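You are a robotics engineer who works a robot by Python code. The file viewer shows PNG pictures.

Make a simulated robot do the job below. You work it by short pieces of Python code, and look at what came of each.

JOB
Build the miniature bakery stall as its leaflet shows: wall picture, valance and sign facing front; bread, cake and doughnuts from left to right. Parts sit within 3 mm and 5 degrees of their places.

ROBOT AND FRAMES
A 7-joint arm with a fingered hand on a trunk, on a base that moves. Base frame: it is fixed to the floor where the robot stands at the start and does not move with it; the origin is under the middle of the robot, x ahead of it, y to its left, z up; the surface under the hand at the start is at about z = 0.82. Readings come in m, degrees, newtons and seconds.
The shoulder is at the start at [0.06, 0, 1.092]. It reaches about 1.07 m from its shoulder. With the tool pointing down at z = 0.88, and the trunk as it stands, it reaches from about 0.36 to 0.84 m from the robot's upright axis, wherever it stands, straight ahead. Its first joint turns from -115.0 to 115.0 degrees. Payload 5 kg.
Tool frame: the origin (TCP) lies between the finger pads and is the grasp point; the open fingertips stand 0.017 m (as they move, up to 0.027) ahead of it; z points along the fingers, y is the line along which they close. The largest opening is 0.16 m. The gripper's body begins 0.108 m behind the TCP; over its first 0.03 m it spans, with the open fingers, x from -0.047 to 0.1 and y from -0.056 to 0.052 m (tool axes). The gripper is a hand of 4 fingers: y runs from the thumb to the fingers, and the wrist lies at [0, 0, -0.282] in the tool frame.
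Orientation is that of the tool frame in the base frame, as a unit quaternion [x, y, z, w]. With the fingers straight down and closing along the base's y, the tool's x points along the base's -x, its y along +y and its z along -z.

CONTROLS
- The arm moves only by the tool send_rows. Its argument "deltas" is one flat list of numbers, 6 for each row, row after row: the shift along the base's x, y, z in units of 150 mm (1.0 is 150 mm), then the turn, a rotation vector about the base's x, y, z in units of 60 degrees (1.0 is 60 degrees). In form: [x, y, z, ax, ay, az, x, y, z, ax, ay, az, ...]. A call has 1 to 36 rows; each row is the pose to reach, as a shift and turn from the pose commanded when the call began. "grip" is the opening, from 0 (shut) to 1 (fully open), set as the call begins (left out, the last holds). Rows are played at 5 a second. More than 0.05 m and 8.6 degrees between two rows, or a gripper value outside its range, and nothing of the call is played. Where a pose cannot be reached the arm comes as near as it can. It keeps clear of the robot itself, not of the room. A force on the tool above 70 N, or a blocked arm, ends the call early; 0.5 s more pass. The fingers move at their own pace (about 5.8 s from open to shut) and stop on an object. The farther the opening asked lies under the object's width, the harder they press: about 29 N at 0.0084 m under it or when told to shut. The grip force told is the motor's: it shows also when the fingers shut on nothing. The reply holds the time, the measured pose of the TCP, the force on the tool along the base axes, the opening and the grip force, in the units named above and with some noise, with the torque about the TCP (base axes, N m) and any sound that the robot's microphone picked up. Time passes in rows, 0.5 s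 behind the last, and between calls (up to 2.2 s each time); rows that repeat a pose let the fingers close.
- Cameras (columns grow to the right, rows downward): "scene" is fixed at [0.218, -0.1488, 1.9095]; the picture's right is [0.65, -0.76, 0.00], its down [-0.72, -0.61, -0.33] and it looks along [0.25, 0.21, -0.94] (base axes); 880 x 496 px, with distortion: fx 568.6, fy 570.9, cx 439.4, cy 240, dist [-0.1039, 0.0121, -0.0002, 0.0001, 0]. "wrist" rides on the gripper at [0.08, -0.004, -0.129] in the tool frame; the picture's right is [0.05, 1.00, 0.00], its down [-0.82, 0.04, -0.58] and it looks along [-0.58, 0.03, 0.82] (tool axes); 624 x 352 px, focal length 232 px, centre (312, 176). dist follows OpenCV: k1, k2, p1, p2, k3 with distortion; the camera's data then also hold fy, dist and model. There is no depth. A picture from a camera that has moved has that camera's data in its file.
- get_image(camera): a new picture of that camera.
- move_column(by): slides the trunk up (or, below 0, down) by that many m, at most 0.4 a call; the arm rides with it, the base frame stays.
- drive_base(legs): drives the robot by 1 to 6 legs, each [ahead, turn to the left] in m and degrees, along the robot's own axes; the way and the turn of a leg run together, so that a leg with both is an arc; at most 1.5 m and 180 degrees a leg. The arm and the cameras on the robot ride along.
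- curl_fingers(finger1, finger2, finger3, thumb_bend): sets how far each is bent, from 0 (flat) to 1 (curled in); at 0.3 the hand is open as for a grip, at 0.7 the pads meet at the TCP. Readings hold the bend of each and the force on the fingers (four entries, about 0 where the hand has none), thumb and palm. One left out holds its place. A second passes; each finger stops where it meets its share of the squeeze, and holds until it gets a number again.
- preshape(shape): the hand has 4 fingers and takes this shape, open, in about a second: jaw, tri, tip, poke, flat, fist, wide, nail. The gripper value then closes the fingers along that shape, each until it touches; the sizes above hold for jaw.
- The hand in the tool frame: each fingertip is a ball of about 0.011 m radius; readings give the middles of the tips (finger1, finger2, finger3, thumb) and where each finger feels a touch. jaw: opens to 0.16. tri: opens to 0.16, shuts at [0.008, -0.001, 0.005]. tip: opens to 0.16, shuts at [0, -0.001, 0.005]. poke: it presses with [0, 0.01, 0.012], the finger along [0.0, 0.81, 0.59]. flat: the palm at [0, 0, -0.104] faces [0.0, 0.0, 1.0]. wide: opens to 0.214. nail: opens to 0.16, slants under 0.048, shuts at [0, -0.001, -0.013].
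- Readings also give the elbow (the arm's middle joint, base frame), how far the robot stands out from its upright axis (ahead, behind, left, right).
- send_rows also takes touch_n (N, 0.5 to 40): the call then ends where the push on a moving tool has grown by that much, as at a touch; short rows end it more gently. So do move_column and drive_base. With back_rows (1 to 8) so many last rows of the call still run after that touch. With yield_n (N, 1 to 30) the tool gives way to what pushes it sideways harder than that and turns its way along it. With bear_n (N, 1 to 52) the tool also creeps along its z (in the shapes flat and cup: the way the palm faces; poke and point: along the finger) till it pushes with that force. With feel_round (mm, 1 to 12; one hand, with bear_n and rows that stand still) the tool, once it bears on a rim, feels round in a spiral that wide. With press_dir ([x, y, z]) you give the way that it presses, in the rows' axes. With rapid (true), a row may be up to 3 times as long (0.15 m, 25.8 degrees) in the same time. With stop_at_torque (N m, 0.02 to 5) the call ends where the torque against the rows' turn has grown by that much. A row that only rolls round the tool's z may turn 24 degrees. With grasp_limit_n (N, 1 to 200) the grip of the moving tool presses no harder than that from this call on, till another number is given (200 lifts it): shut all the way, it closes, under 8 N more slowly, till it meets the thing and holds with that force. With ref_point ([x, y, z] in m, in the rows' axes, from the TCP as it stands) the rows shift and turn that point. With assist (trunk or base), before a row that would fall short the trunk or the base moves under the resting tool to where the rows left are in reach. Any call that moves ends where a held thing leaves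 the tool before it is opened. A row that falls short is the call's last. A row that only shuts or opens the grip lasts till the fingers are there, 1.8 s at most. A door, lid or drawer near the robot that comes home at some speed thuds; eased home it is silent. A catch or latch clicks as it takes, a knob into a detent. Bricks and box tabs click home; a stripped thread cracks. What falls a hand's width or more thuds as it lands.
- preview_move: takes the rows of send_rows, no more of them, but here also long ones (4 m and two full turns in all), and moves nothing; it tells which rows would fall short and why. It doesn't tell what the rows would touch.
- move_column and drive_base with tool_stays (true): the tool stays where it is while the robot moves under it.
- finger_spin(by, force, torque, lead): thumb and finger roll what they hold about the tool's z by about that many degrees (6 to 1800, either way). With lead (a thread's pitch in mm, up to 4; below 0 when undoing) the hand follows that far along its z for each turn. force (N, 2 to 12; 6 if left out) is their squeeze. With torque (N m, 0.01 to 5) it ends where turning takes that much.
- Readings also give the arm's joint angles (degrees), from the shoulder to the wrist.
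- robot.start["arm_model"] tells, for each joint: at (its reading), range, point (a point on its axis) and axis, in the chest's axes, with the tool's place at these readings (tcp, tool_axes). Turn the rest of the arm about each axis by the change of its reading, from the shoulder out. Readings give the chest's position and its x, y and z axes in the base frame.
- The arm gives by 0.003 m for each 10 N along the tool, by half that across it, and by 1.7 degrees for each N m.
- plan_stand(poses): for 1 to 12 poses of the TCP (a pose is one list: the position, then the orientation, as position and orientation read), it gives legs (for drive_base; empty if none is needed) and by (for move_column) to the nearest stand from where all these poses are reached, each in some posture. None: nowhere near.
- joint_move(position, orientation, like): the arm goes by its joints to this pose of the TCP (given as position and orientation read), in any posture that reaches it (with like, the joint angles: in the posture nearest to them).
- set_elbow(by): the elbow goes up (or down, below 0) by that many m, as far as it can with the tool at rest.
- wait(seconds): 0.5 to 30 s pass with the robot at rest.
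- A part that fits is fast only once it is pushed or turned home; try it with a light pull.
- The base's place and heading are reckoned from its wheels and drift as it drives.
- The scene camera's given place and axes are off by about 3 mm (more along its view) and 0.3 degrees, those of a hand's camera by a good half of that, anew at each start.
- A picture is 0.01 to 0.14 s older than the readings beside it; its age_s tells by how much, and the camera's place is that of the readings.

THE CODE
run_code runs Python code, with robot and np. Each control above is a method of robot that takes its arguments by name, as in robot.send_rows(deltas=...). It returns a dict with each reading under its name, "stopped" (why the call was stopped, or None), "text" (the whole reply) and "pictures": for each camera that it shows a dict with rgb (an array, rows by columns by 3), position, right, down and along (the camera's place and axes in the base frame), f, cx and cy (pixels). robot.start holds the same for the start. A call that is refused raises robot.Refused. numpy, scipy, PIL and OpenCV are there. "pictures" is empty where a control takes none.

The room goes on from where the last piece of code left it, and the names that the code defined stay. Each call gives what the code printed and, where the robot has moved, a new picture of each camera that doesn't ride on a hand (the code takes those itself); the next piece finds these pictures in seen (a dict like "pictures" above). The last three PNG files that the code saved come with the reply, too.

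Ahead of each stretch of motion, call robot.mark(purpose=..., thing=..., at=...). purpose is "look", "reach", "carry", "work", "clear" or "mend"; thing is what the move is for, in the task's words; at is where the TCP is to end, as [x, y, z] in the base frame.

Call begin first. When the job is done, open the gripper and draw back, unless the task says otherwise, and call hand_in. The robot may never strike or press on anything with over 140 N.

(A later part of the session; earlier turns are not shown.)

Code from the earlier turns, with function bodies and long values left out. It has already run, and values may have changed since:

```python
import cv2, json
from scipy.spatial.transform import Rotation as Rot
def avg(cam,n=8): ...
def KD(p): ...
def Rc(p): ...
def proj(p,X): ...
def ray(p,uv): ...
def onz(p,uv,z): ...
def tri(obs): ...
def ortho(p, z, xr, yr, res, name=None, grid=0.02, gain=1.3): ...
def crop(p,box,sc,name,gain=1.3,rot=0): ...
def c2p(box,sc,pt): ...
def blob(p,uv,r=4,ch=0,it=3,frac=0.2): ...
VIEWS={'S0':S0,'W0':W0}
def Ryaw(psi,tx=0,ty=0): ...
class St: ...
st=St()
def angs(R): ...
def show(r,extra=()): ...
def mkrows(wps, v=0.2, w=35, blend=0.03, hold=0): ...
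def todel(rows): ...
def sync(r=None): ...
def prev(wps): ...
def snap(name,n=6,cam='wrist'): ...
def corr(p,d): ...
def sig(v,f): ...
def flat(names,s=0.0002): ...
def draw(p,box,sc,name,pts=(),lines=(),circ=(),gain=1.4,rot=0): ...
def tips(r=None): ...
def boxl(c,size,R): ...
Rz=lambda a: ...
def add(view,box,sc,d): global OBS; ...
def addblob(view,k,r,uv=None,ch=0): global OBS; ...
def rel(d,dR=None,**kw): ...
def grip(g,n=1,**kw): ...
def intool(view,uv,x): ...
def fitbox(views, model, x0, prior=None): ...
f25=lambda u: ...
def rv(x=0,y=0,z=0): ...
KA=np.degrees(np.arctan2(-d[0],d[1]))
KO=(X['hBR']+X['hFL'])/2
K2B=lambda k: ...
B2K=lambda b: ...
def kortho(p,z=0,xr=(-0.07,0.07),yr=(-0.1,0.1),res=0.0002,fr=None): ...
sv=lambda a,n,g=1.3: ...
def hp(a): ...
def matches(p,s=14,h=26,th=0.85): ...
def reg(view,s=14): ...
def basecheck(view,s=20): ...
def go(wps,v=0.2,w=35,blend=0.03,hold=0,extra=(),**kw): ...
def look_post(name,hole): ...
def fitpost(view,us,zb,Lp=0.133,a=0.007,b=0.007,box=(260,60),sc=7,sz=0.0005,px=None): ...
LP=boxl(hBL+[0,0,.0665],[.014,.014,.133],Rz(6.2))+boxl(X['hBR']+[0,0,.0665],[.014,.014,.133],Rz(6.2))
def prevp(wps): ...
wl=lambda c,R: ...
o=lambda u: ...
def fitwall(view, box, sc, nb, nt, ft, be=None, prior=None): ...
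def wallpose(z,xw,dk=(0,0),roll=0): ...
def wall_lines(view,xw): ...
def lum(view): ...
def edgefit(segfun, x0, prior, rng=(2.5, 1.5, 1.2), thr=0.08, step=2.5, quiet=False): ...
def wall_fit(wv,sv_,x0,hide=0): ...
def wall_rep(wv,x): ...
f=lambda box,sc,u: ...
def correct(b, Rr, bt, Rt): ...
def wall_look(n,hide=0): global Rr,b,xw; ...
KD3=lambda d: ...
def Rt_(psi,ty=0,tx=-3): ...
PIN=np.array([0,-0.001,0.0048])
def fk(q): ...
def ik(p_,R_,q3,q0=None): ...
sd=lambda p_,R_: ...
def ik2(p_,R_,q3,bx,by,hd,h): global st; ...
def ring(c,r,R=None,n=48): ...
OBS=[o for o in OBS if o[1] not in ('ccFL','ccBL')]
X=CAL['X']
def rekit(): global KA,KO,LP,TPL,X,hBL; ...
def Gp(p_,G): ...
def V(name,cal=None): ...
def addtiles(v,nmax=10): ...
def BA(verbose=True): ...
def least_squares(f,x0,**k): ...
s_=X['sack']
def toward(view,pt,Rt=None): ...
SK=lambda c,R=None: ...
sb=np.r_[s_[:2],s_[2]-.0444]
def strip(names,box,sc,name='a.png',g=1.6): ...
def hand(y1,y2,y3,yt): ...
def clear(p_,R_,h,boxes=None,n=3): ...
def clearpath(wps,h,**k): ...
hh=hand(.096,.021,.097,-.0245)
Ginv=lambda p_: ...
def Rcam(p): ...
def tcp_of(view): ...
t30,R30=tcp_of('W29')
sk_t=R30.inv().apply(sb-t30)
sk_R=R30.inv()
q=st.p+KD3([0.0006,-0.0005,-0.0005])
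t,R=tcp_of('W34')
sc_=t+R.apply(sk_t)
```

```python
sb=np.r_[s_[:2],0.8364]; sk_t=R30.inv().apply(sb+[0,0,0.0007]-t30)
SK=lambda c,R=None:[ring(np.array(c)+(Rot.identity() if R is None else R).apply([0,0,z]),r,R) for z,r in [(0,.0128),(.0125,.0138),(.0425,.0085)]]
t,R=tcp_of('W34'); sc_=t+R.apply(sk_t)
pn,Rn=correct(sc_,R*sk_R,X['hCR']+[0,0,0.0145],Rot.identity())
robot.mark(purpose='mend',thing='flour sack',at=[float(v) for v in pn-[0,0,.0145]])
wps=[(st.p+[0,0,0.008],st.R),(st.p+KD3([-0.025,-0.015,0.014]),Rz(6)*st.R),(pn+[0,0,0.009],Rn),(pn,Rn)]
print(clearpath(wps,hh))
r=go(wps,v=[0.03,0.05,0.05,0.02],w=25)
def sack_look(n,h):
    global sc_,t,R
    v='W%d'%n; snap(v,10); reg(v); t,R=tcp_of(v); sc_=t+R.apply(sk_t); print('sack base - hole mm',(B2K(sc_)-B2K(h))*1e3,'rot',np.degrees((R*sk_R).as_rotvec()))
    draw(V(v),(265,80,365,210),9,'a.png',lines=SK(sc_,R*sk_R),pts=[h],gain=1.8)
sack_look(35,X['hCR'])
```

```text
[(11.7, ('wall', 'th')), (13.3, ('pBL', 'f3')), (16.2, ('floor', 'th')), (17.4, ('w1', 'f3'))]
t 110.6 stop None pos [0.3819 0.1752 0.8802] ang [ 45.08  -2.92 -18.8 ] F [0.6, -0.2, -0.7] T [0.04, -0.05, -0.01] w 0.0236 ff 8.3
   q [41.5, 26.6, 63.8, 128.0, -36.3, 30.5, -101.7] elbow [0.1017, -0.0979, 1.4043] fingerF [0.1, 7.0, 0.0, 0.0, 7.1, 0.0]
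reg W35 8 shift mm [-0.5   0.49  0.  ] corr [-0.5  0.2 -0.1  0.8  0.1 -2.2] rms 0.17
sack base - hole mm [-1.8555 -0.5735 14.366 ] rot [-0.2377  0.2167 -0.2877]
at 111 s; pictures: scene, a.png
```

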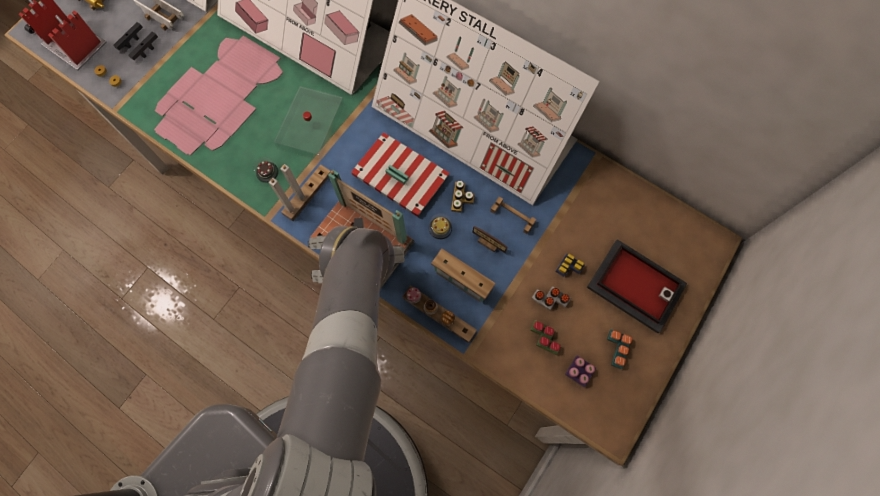

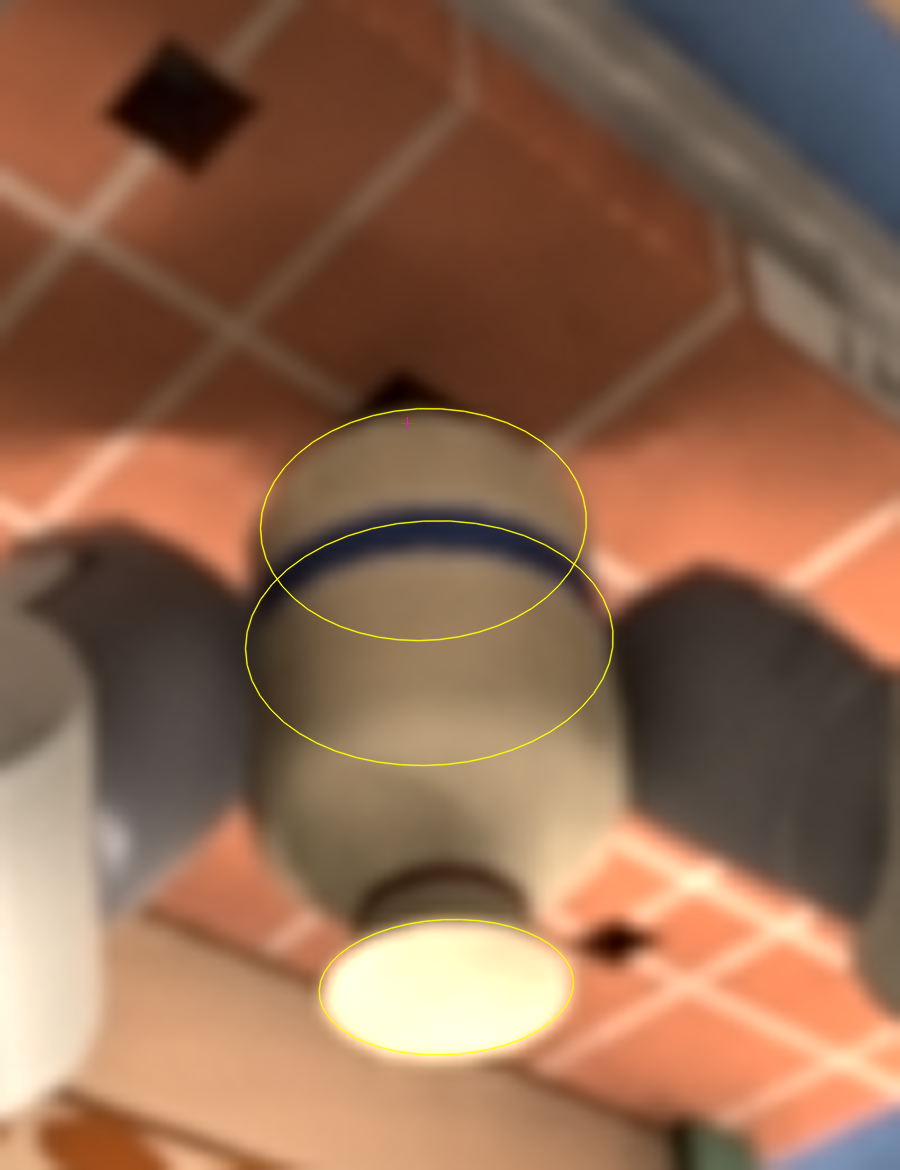

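```python
e=X['hCR']-sc_; q=st.p+[e[0]*.85,e[1]*.85,-0.002]
r=go([(q,st.R),(q-[0,0,0.015],st.R)],v=[0.006,0.01],touch_n=2.5)
sack_look(36,X['hCR'])
```

```text
t 113.4 stop stopped in row 11: the force on the tool changed by as much as was asked; the commanded pose now lies on the row's line, as far along as the tool got pos [0.3841 0.1783 0.8665] ang [ 45.48  -3.11 -18.79] F [-0.4, 0.7, 1.4] T [-0.02, 0.0, 0.0] w 0.0211 ff 8.3
   q [38.7, 28.0, 60.8, 127.9, -37.9, 28.9, -100.2] elbow [0.1115, -0.0973, 1.3939] fingerF [0.0, 8.0, 0.1, 0.0, 7.8, 0.1]
reg W36 7 shift mm [-0.44 -0.79  0.  ] corr [ 0.4  0.5  1.5 -0.2 -0.1  0.2] rms 0.17
sack base - hole mm [0.4122 0.7383 0.731 ] rot [-0.1688  0.2028  0.2735]
at 113 s; pictures: scene, a.png
```

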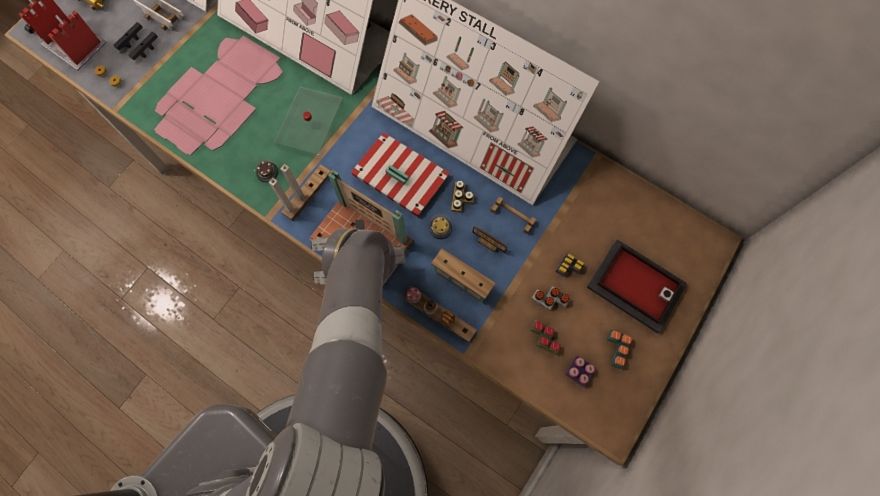

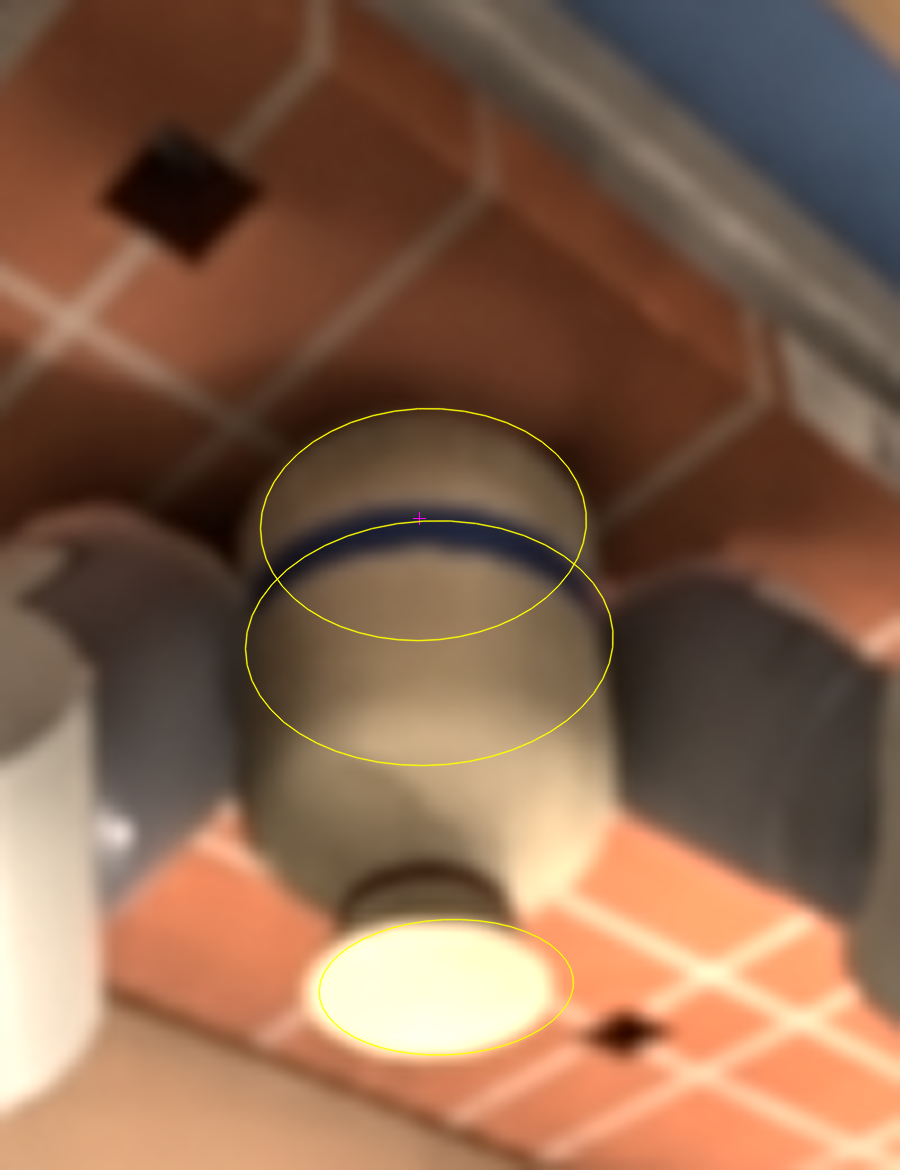

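```python
grip(0.04)
Rn=Rz(-33)*R; pt=X['hCR']+[0,0,0.0185]-Rn.apply(PIN)
pn,Rn=toward('W36',pt,Rn)
r=go([(pn,Rn)],w=25,extra=['fingertips'])
snap('W37',10); reg('W37'); t,R=tcp_of('W37'); off=R.inv().apply(X['hCR']+[0,0,0.0185]-t); print(off)
draw(V('W37'),(255,80,375,210),9,'a.png',lines=SK(X['hCR']),gain=1.8)
```

```text
t 114.8 stop None pos [0.3842 0.1783 0.8664] ang [ 45.48  -3.11 -18.79] F [0.1, 0.4, 0.3] T [-0.01, 0.02, 0.0] w 0.0388 ff 0.0
   q [38.9, 27.9, 60.9, 128.1, -37.9, 28.8, -100.3] elbow [0.1113, -0.0995, 1.3959] fingerF [0.1, 0.1, 0.1, 0.0, 0.0, 0.1]
   fingertips [[0.03, 0.1239, -0.014], [0.0001, 0.0307, 0.0071], [-0.0295, 0.1237, -0.013], [-0.0002, -0.0336, 0.0038]]
t 116.9 stop None pos [0.383  0.1778 0.8671] ang [ 12.46  -3.51 -18.79] F [0.0, -0.8, -0.2] T [0.01, 0.03, 0.01] w 0.039 ff 0.0
   q [15.0, 16.7, 39.5, 131.2, -38.4, 22.2, -56.3] elbow [0.0793, -0.0091, 1.424] fingerF [0.0, 0.0, 0.0, 0.0, 0.0, 0.0]
   fingertips [[0.03, 0.1235, -0.0144], [0.0001, 0.0307, 0.0071], [-0.0299, 0.1251, -0.0151], [-0.0002, -0.0336, 0.0038]]
reg W37 9 shift mm [-1.68 -0.83  0.  ] corr [-0.1  1.4 -0.1 -0.2 -0.1 -2.3] rms 0.23
[-0.0011 -0.0002  0.0051]
at 117 s; pictures: scene, a.png
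```

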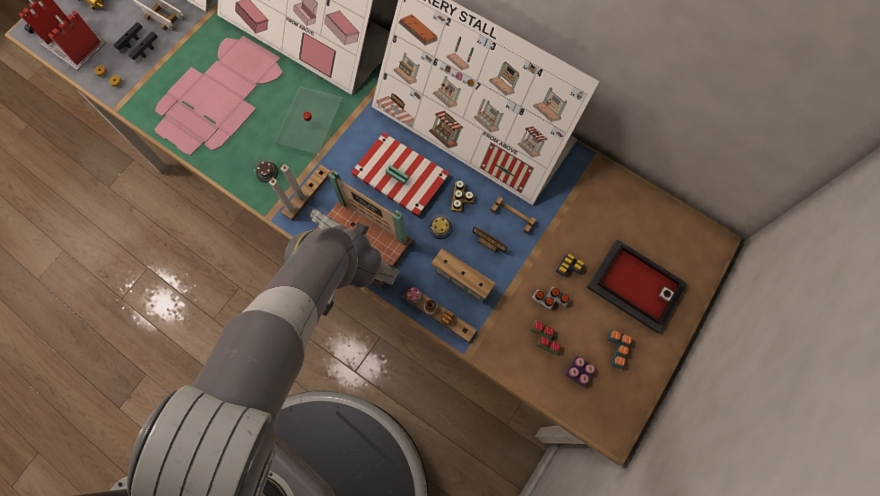

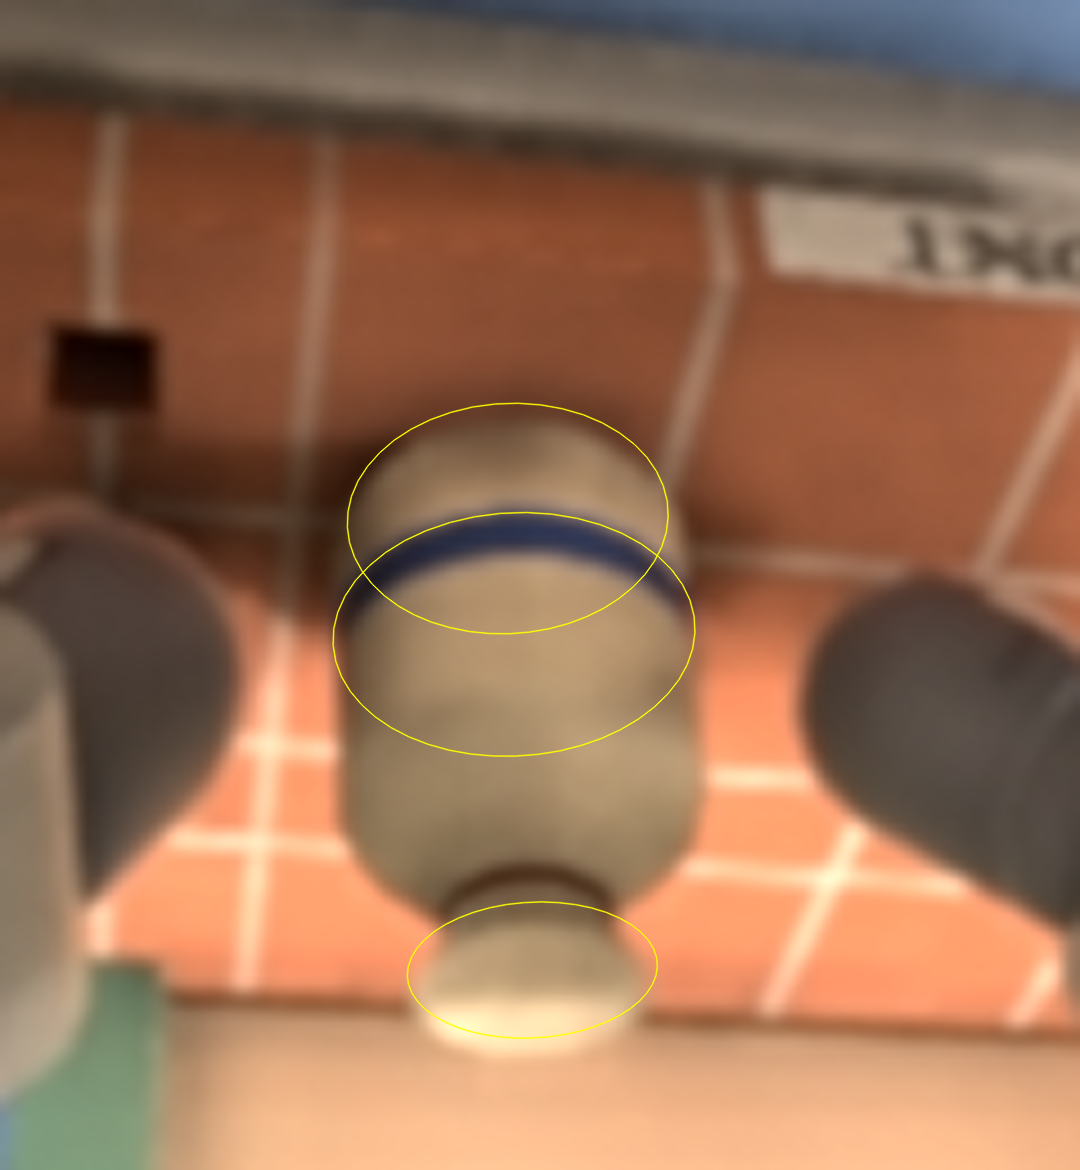

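```python
rel(KD3([0.001,0.0003,0]),v=0.01,grip=0,grasp_limit_n=8,hold=5,extra=['fingertips','touch'])
snap('W38',8); reg('W38'); t30,R30=tcp_of('W38'); sk_t=R30.inv().apply(X['hCR']-t30); sk_R=R30.inv()
pn,Rn=correct(X['hCR'],Rot.identity(),X['hS']+[0,0,0.0145],Rot.identity())
robot.mark(purpose='carry',thing='flour sack',at=[float(v) for v in pn-[0,0,.0145]])
if st.last['finger_force']>3:
    wps=[(st.p+[0,0,0.021],st.R),(pn+[0,0,0.008],Rn),(pn,Rn)]; print(clearpath(wps,hh))
    r=go(wps,v=[0.025,0.06,0.02],extra=['fingertips'])
    sack_look(39,X['hS']); strip(['W37','W38','W39'],(275,100,355,210),6.5,'b.png')
```

```text
t 119.4 stop None pos [0.3843 0.1777 0.867 ] ang [ 12.55  -3.39 -18.67] F [-0.7, -0.4, 0.2] T [0.01, 0.03, 0.03] w 0.0218 ff 8.2
   q [15.0, 16.8, 39.5, 131.0, -38.5, 22.4, -56.5] elbow [0.0819, -0.0127, 1.4244] fingerF [0.1, 8.2, 0.0, 0.0, 8.2, 0.0]
   fingertips [[0.0302, 0.094, 0.0034], [0.0, 0.0212, 0.006], [-0.0298, 0.096, 0.0038], [0.0003, -0.0231, 0.0041]]
   touch [None, [0.0, 0.013, 0.0066], None, [-0.0006, -0.0129, 0.0046]]
    ['mean force: [-0.75, 0.1, -0.06]']
reg W38 7 shift mm [ 0.39 -0.14  0.  ] corr [ 0.4 -0.   0.5  0.5  0.5 -1.6] rms 0.25
[(9.8, ('floor', 'th')), (12.1, ('wall', 'th')), (13.0, ('pBL', 'f3')), (17.8, ('w2', 'f1'))]
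t 122.6 stop None pos [0.4189 0.252  0.8825] ang [ 12.42  -3.28 -18.77] F [-0.3, 1.5, -0.4] T [0.0, -0.01, 0.01] w 0.0219 ff 8.1
   q [3.7, 22.7, 36.9, 119.6, -44.1, 31.2, -50.6] elbow [0.1154, 0.0126, 1.408] fingerF [0.0, 8.0, 0.0, 0.0, 8.0, 0.1]
   fingertips [[0.0302, 0.094, 0.0034], [0.0, 0.0212, 0.006], [-0.0298, 0.096, 0.0038], [-0.0001, -0.024, 0.0043]]
reg W39 24 shift mm [-1.2  -0.69  0.  ] corr [ 0.5  0.9  0.7  0.2  0.7 -0.7] rms 0.29
sack base - hole mm [-0.7453 -0.6891 14.7626] rot [ 0.1599 -0.0232 -0.0314]
at 123 s; pictures: scene, a.png, b.png
```

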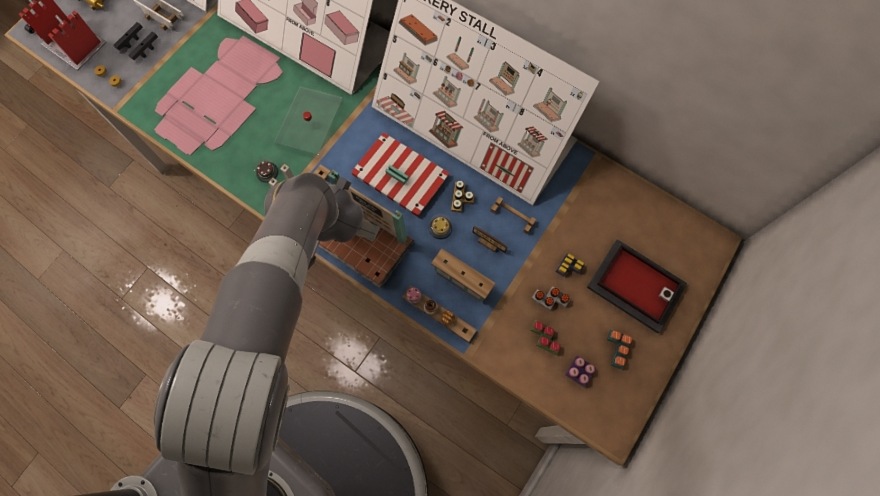

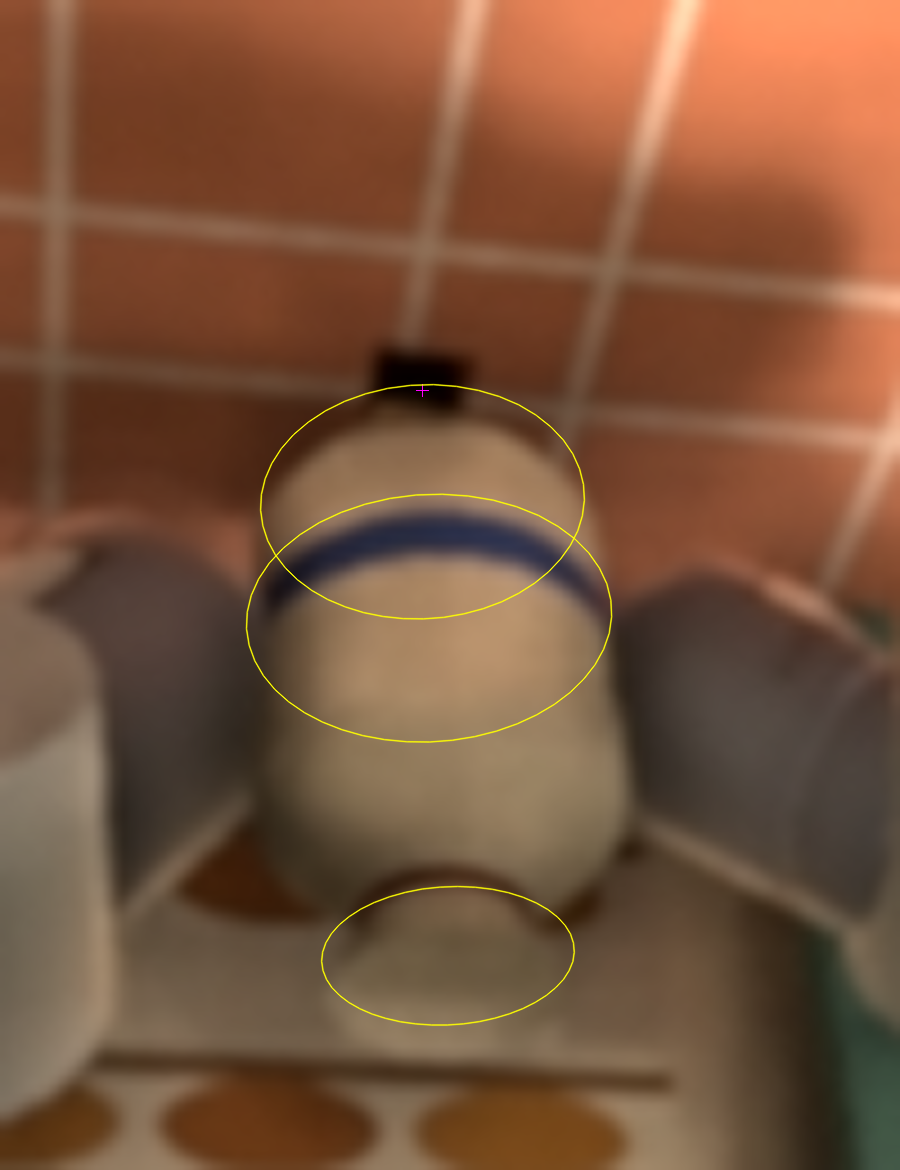

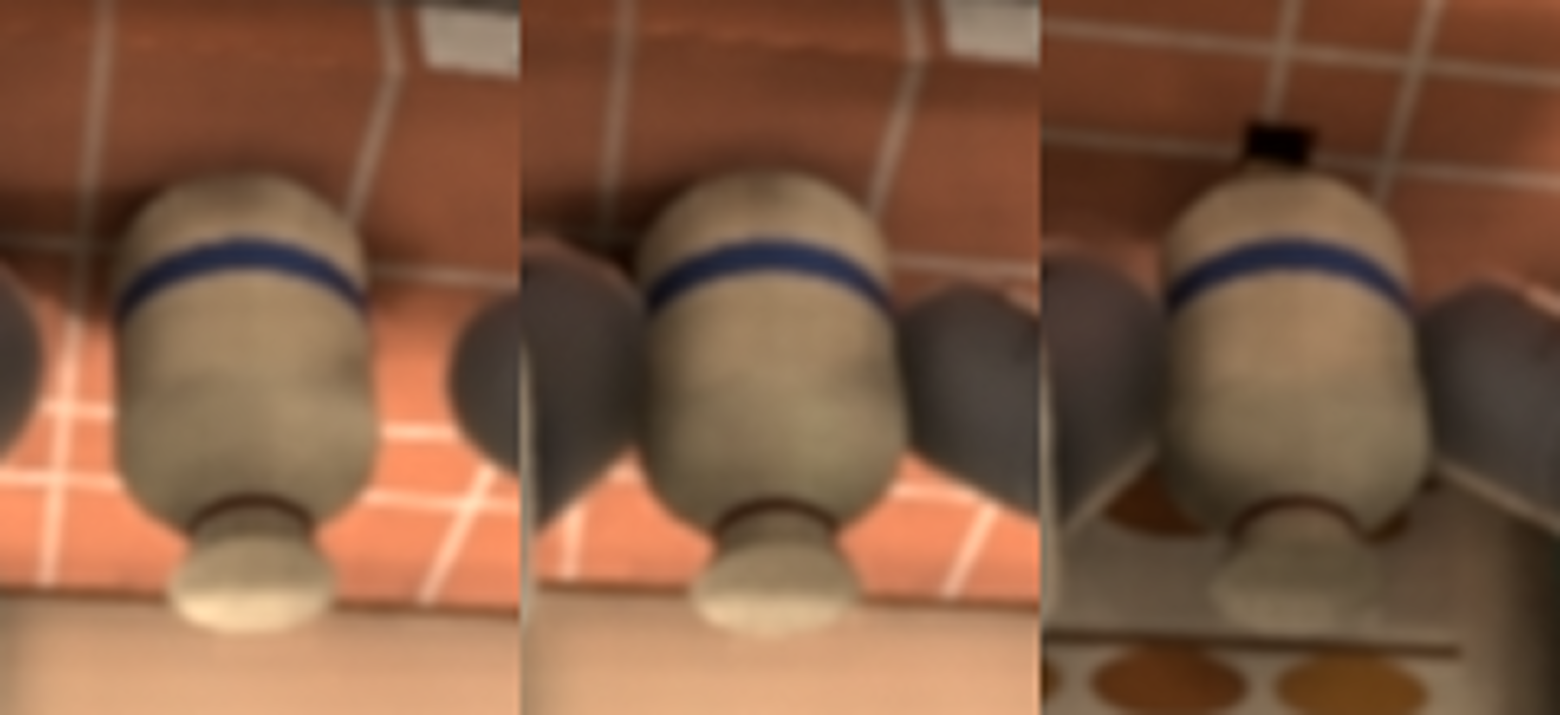

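```python
snap('W39',30); reg('W39')
def peg(c,R=None,s=.007,L=.0102): return boxl(np.array(c)-[0,0,L/2],[s,s,L],Rz(KA))
draw(V('W39'),(298,112,326,136),24,'a.png',lines=peg(sc_)[1:2]+boxl(X['hS'],[.0084,.0084,0],Rz(KA))[:1],gain=3)
crop(VIEWS['W39'],(298,112,326,136),24,'b.png',3.5)
for z in (.0045,.0055): print(B2K(onz(V('W39'),c2p((265,80),9,(418,406)),KO[2]+z))*1e3)
```

```text
reg W39 24 shift mm [-1.19 -0.69  0.  ] corr [ 0.5  0.9  0.7  0.2  0.7 -0.6] rms 0.29
[[11.8872 29.2099  4.5   ]]
[[11.0027 29.0281  5.5   ]]
at 123 s; pictures: a.png, b.png
```

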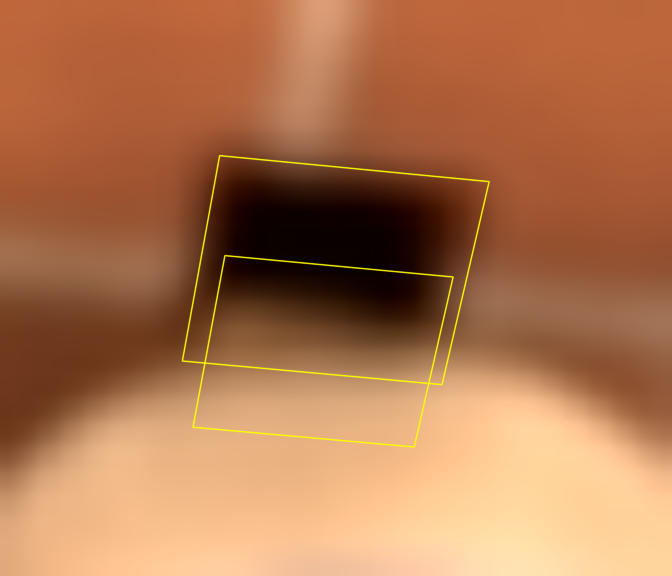

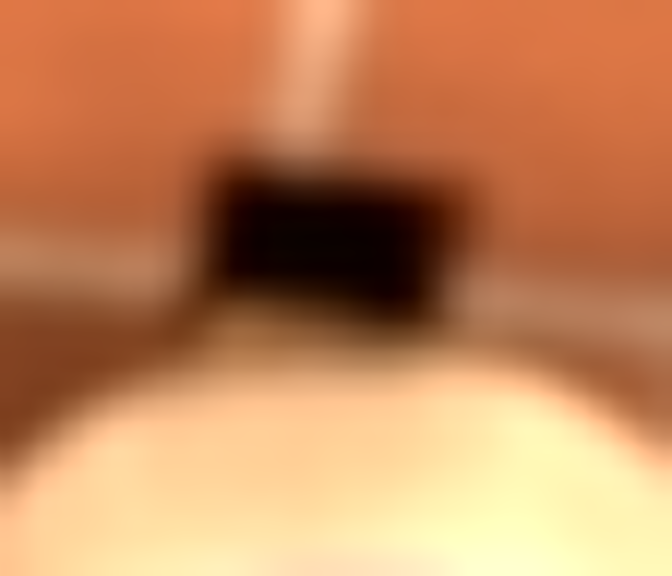

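```python
q=st.p+KD3([-0.0004,0.0005,-0.002])
r=go([(q,st.R),(q-[0,0,0.016],st.R)],v=[0.006,0.01],touch_n=2.5)
sack_look(40,X['hS'])
```

```text
t 124.5 stop stopped in row 7: the force on the tool changed by as much as was asked; the commanded pose now lies on the row's line, as far along as the tool got pos [0.4213 0.2519 0.8753] ang [ 12.53  -3.27 -18.77] F [-0.2, -0.2, -0.5] T [-0.03, 0.01, -0.01] w 0.022 ff 7.3
   q [2.6, 23.4, 35.9, 119.7, -45.2, 30.3, -49.2] elbow [0.1172, 0.0136, 1.4058] fingerF [0.0, 7.6, 0.0, 0.1, 8.5, 0.1]
reg W40 23 shift mm [-0.05  0.16  0.  ] corr [-0.2 -0.1  0.5  0.4 -0.9  1.2] rms 0.24
sack base - hole mm [-0.5467  0.3421  7.5856] rot [0.0342 0.1247 0.0066]
at 125 s; pictures: scene, a.png
```

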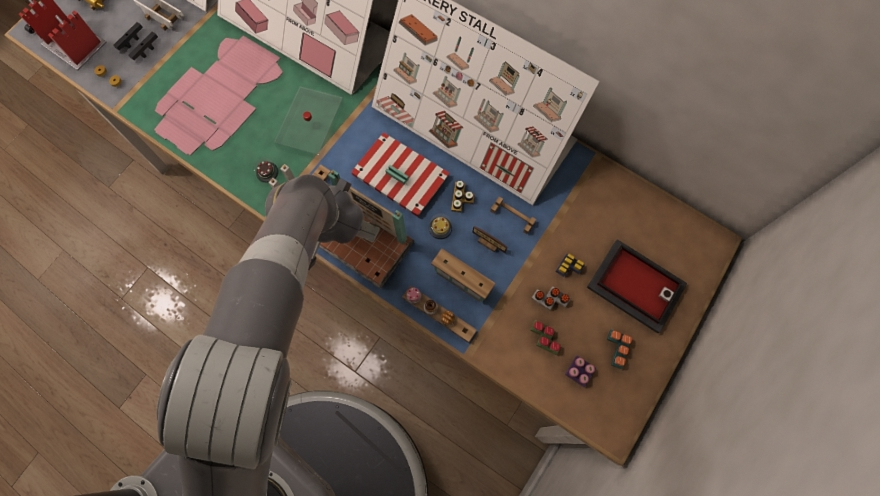

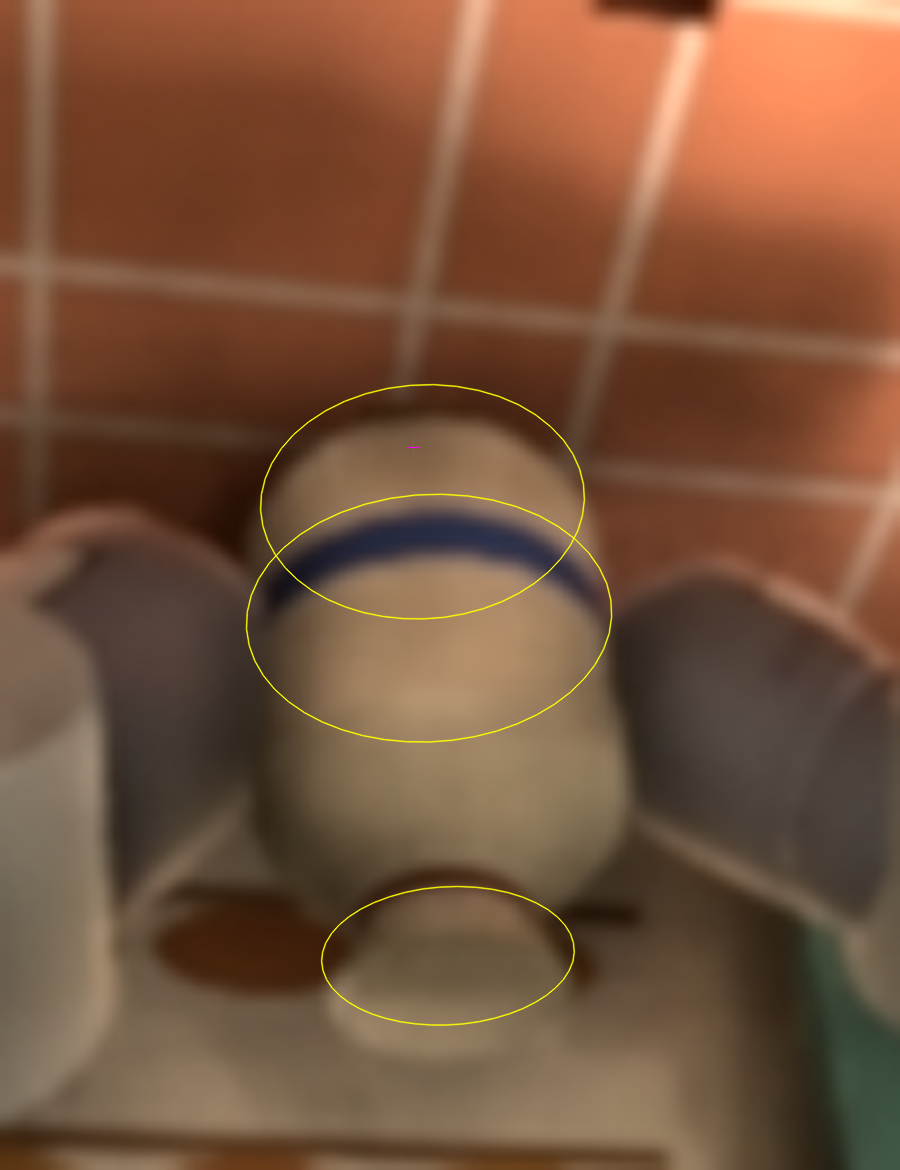

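```python
q=st.p+KD3([0.0007,-0.0002,0.0005])
r=go([(q,st.R),(q-[0,0,0.013],st.R)],v=[0.003,0.01],touch_n=3)
sack_look(41,X['hS'])
```

```text
t 126.1 stop stopped in row 5: the force on the tool changed by as much as was asked; the commanded pose now lies on the row's line, as far along as the tool got pos [0.4213 0.252  0.8754] ang [ 12.55  -3.38 -18.78] F [-0.2, -0.6, 0.8] T [-0.02, 0.03, 0.01] w 0.0217 ff 8.2
   q [2.8, 23.5, 36.0, 119.6, -45.0, 30.4, -49.4] elbow [0.1172, 0.0136, 1.4058] fingerF [0.0, 8.3, 0.0, 0.0, 8.5, 0.1]
reg W41 23 shift mm [ 0.53 -0.83  0.  ] corr [ 0.5 -0.4  0.8  1.   1.   1.9] rms 0.26
sack base - hole mm [0.173  0.3116 8.0761] rot [ 0.0812  0.1173 -0.0032]
at 126 s; pictures: scene, a.png
```

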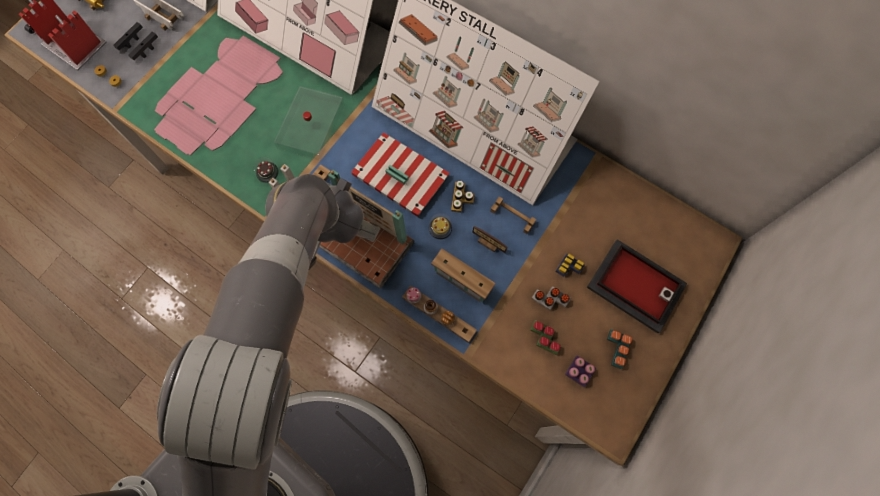

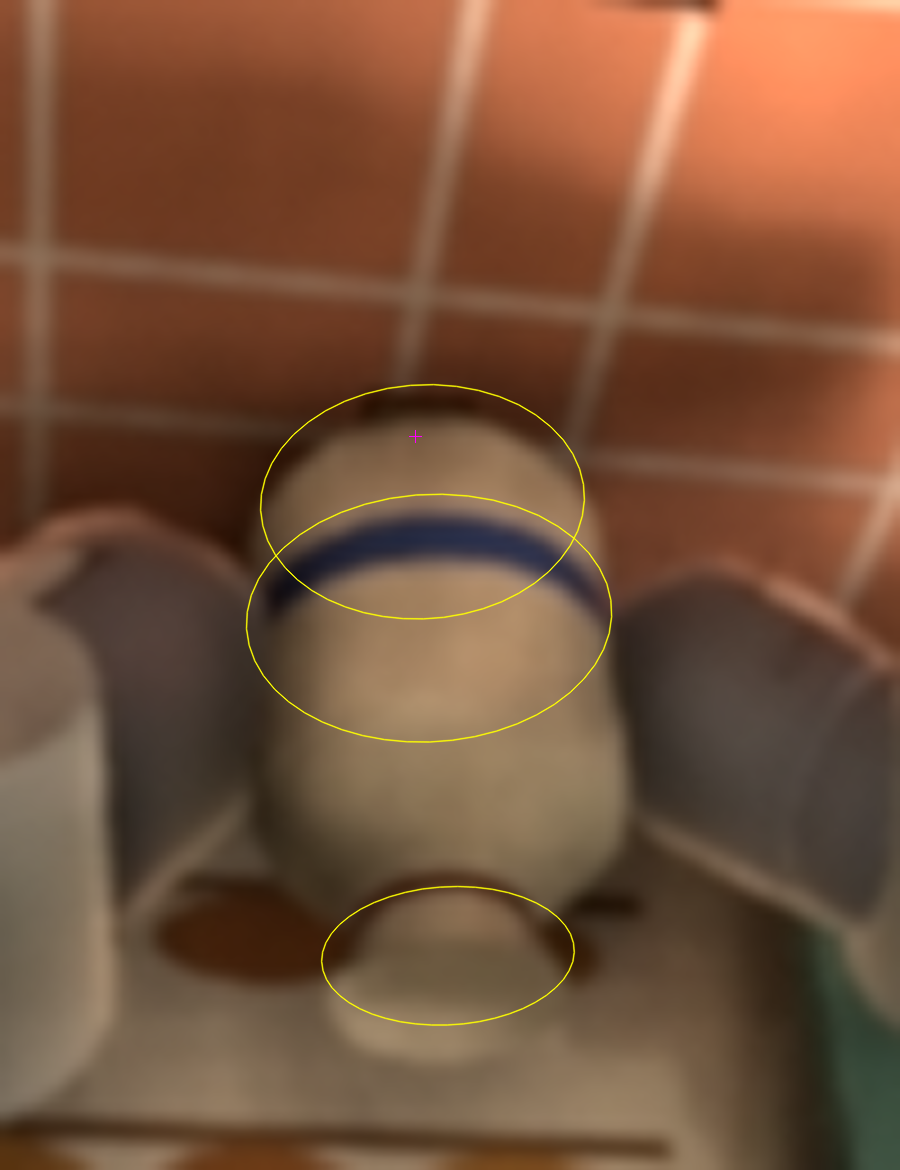

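```python
snap('W41',40); reg('W41')
a=np.hstack([VIEWS[n]['rgbf'][114:134,299:325] for n in ('W39','W40','W41')]); a=255*(np.clip(a,0,255)/120)**0.7
sv(cv2.resize(a,None,fx=20,fy=20,interpolation=cv2.INTER_CUBIC),'a.png',1)
np.set_printoptions(linewidth=200)
for n in ('W39','W40','W41'):
    print(n, np.round(proj(V(n),boxl(X['hS'],[.0084,.0084,0],Rz(KA))[0][:4]),1).tolist()); print(np.round(VIEWS[n]['rgbf'][122:128,303:320,1]).astype(int))
```

```text
reg W41 23 shift mm [ 0.52 -0.84  0.  ] corr [ 0.5 -0.4  0.8  1.1  1.   1.8] rms 0.26
W39 [[315.9, 127.5], [305.1, 126.5], [306.7, 118.0], [317.9, 119.1]]
[[34 33 28 15  3  0  1  1  1  1  0  0  3 11 20 26 28]
 [36 34 27 13  4  2  2  2  1  1  0  0  4 16 27 32 32]
 [29 27 21 14 14 14 13 10  8  6  3  2  6 20 32 36 36]
 [22 20 18 20 26 27 24 22 20 17 14 12 15 23 31 34 34]
 [20 21 22 27 32 33 32 32 31 30 28 29 31 34 36 35 33]
 [25 30 33 38 41 42 42 44 44 43 43 44 47 50 50 49 46]]
W40 [[315.1, 133.9], [304.0, 132.9], [305.6, 124.3], [317.1, 125.4]]
[[26 26 26 26 27 32 36 35 28 25 24 25 24 23 22 23 23]
 [24 24 25 26 27 31 35 32 26 23 23 24 24 22 22 22 23]
 [22 22 22 22 24 26 28 26 23 22 22 22 22 21 20 21 21]
 [20 19 17 18 19 20 21 21 22 22 23 22 22 20 21 21 20]
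 [21 21 21 24 24 26 28 30 32 34 36 35 34 32 32 31 27]
 [28 32 35 38 38 39 41 43 44 46 48 49 50 50 50 48 43]]
W41 [[315.3, 132.7], [304.2, 131.7], [305.7, 123.1], [317.3, 124.2]]
[[25 25 25 24 26 30 33 32 26 23 23 22 22 22 22 21 22]
 [23 23 20 18 18 22 24 23 21 20 20 20 19 19 19 20 20]
 [21 19 14 11 13 14 14 14 13 13 13 13 13 13 15 18 19]
 [20 17 12 11 14 15 16 17 18 17 18 18 17 16 16 19 19]
 [20 18 16 18 21 24 27 30 30 30 31 32 33 32 30 29 25]
 [26 27 28 30 33 37 40 42 42 43 44 46 48 48 47 46 42]]
at 126 s; pictures: a.png
```

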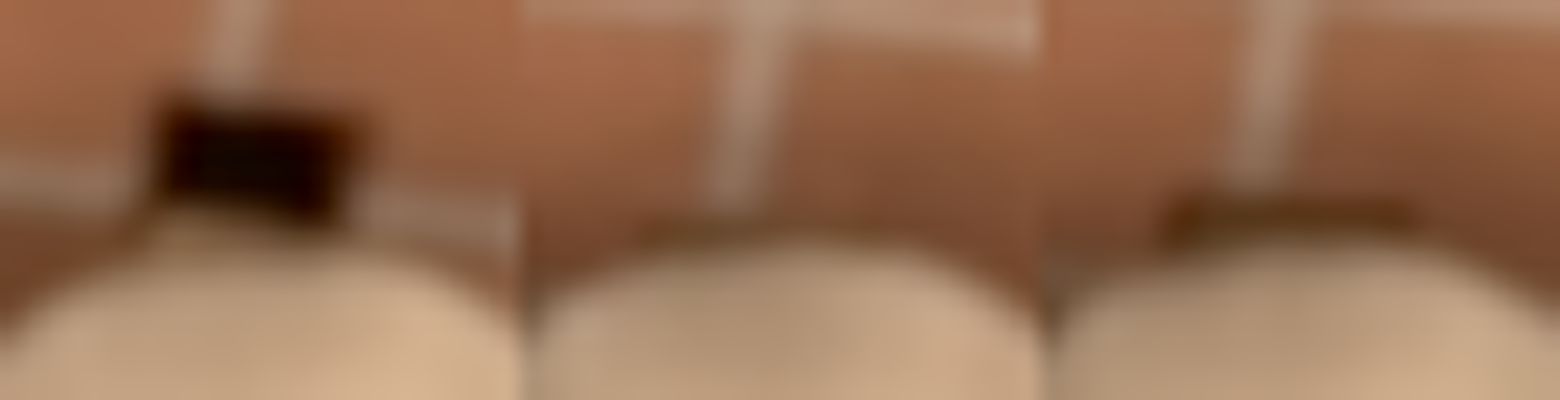

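```python
dR=Rz(4); q=sc_+dR.apply(st.p-sc_)+KD3([0.0001,-0.0006,0.002]); Rn=dR*st.R
r=go([(st.p+[0,0,0.002],st.R),(q,Rn),(q-[0,0,0.014],Rn)],v=[0.01,0.005,0.01],w=8,touch_n=3)
sack_look(42,X['hS'])
```

```text
t 129.1 stop stopped in row 13: the force on the tool changed by as much as was asked; the commanded pose now lies on the row's line, as far along as the tool got pos [0.4203 0.2516 0.8676] ang [ 15.96  -3.39 -18.96] F [-0.8, 0.1, 1.8] T [-0.01, 0.0, -0.03] w 0.0218 ff 7.9
   q [4.0, 24.6, 36.5, 120.1, -45.3, 28.7, -52.4] elbow [0.1282, 0.0109, 1.4003] fingerF [0.0, 8.6, 0.1, 0.0, 8.5, 0.0]
reg W42 21 shift mm [-0.76 -0.67  0.  ] corr [ 0.6  0.5  0.2 -0.9 -0.2  0.5] rms 0.34
sack base - hole mm [-0.4361 -0.5404 -0.9742] rot [0.0435 0.0844 3.499 ]
at 129 s; pictures: scene, a.png
```

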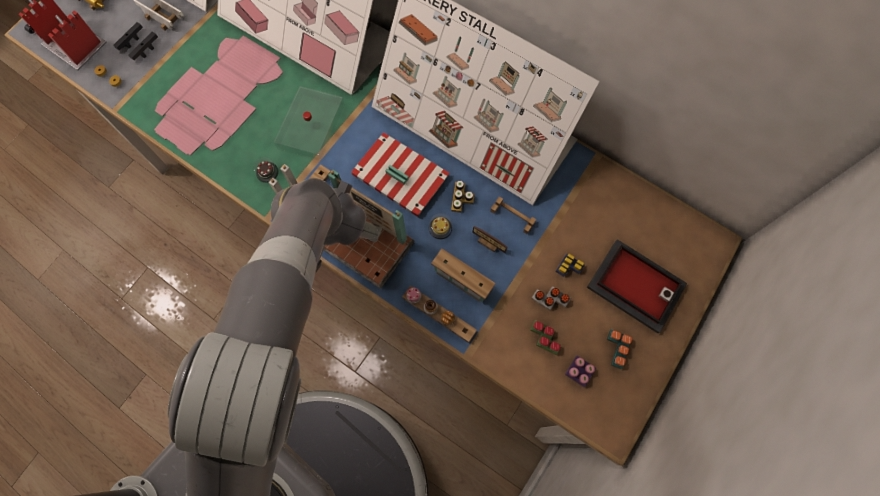

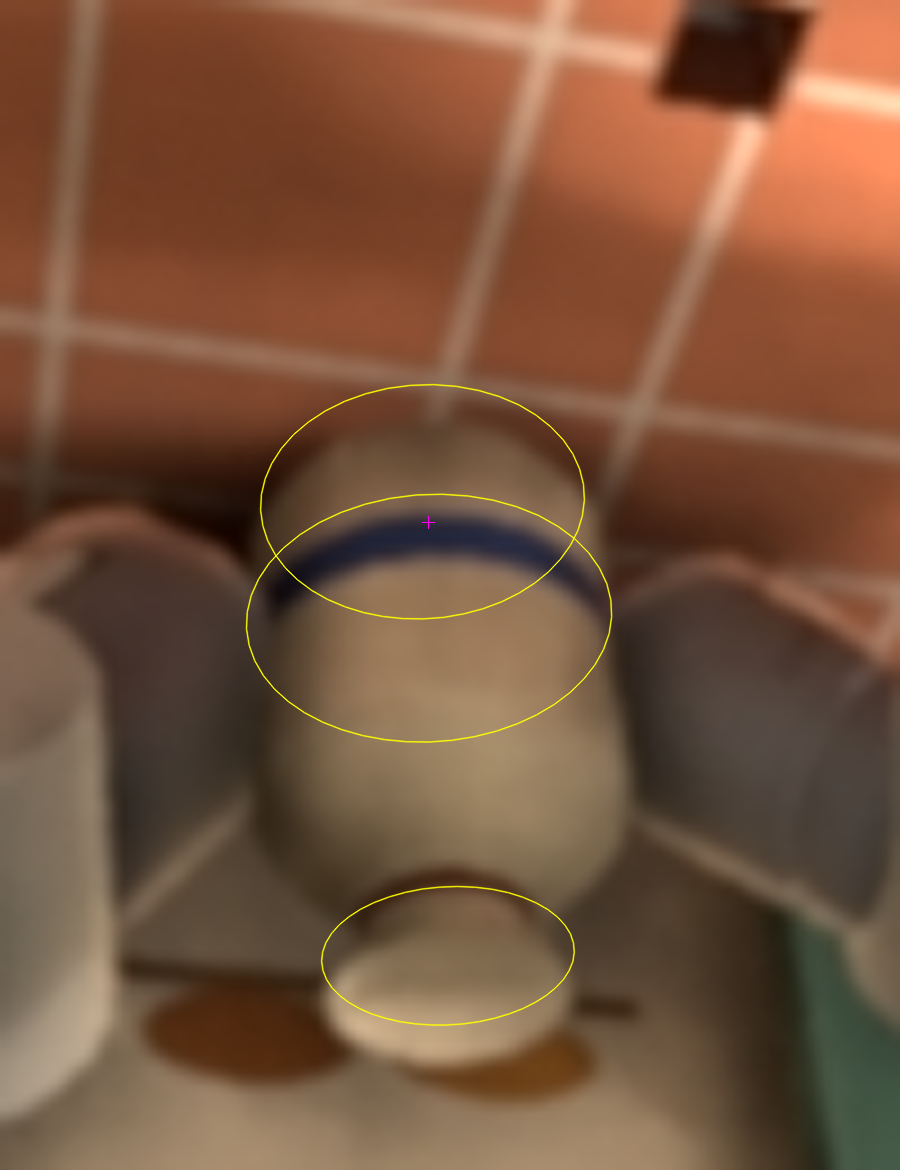

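```python
robot.mark(purpose='clear',thing='flour sack',at=[float(v) for v in st.p+KD3([-0.045,-0.01,0.06])])
r=robot.curl_fingers(finger2=0.6,thumb_bend=0.59); show(r,['fingertips'])
if max(r['finger forces'])<1:
    r=go([(st.p+KD3([-0.02,-0.002,0.025]),st.R),(st.p+KD3([-0.05,-0.01,0.06]),st.R)],v=0.07)
snap('W43',10); reg('W43')
SK=lambda c,R=None:[ring(np.array(c)+(Rot.identity() if R is None else R).apply([0,0,z]),r,R) for z,r in [(0,.0118),(.0135,.0138),(.0438,.0085)]]
draw(V('W43'),(0,0,624,352),2.5,'a.png',lines=SK(X['hS'])+LP,gain=1.6)
cc=np.mean([X[k] for k in ('cL','cM','cR')],0)
def CL_(c,R,d=(.037,.122,.007,.030,.112,.05)): return boxl(c+R.apply([0,0,-d[2]/2]),d[:3],R)+boxl(c+R.apply([0,0,-(d[5]+d[2])/2]),[d[3],d[4],d[5]-d[2]],R)
draw(V('W28'),(240,120,370,235),9,'b.png',lines=CL_(cc,Rz(KA)),gain=1.7)
draw(V('W6'),(370,70,530,145),9,'c.png',lines=CL_(cc,Rz(KA)),gain=1.7)
```

```text
t 130.4 stop None pos [0.4205 0.2517 0.8672] ang [ 15.96  -3.39 -18.96] F [0.8, 0.0, 0.4] T [-0.01, 0.01, 0.0] w 0.1166 ff 0.1
   q [3.9, 24.7, 36.5, 120.1, -45.4, 28.7, -52.3] elbow [0.1282, 0.0109, 1.4003] fingerF [0.0, 0.0, 0.1, 0.0, 0.1, 0.0]
   fingertips [[0.0302, 0.094, 0.0034], [-0.0002, 0.0304, 0.0059], [-0.0298, 0.0957, 0.0042], [0.0006, -0.0339, 0.0036]]
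t 132.3 stop None pos [0.3731 0.2378 0.9261] ang [ 15.96  -3.39 -18.96] F [-0.4, 0.4, 0.8] T [-0.01, 0.0, -0.01] w 0.1171 ff 0.0
   q [15.5, 12.1, 48.1, 126.2, -31.1, 32.7, -64.8] elbow [0.0478, -0.0028, 1.438] fingerF [0.0, 0.1, 0.0, 0.0, 0.1, 0.0]
reg W43 22 shift mm [-0.55 -0.16  0.  ] corr [-0.   0.1  1.6  0.2 -0.7  0.3] rms 0.13
at 132 s; pictures: scene, a.png, b.png, c.png
```

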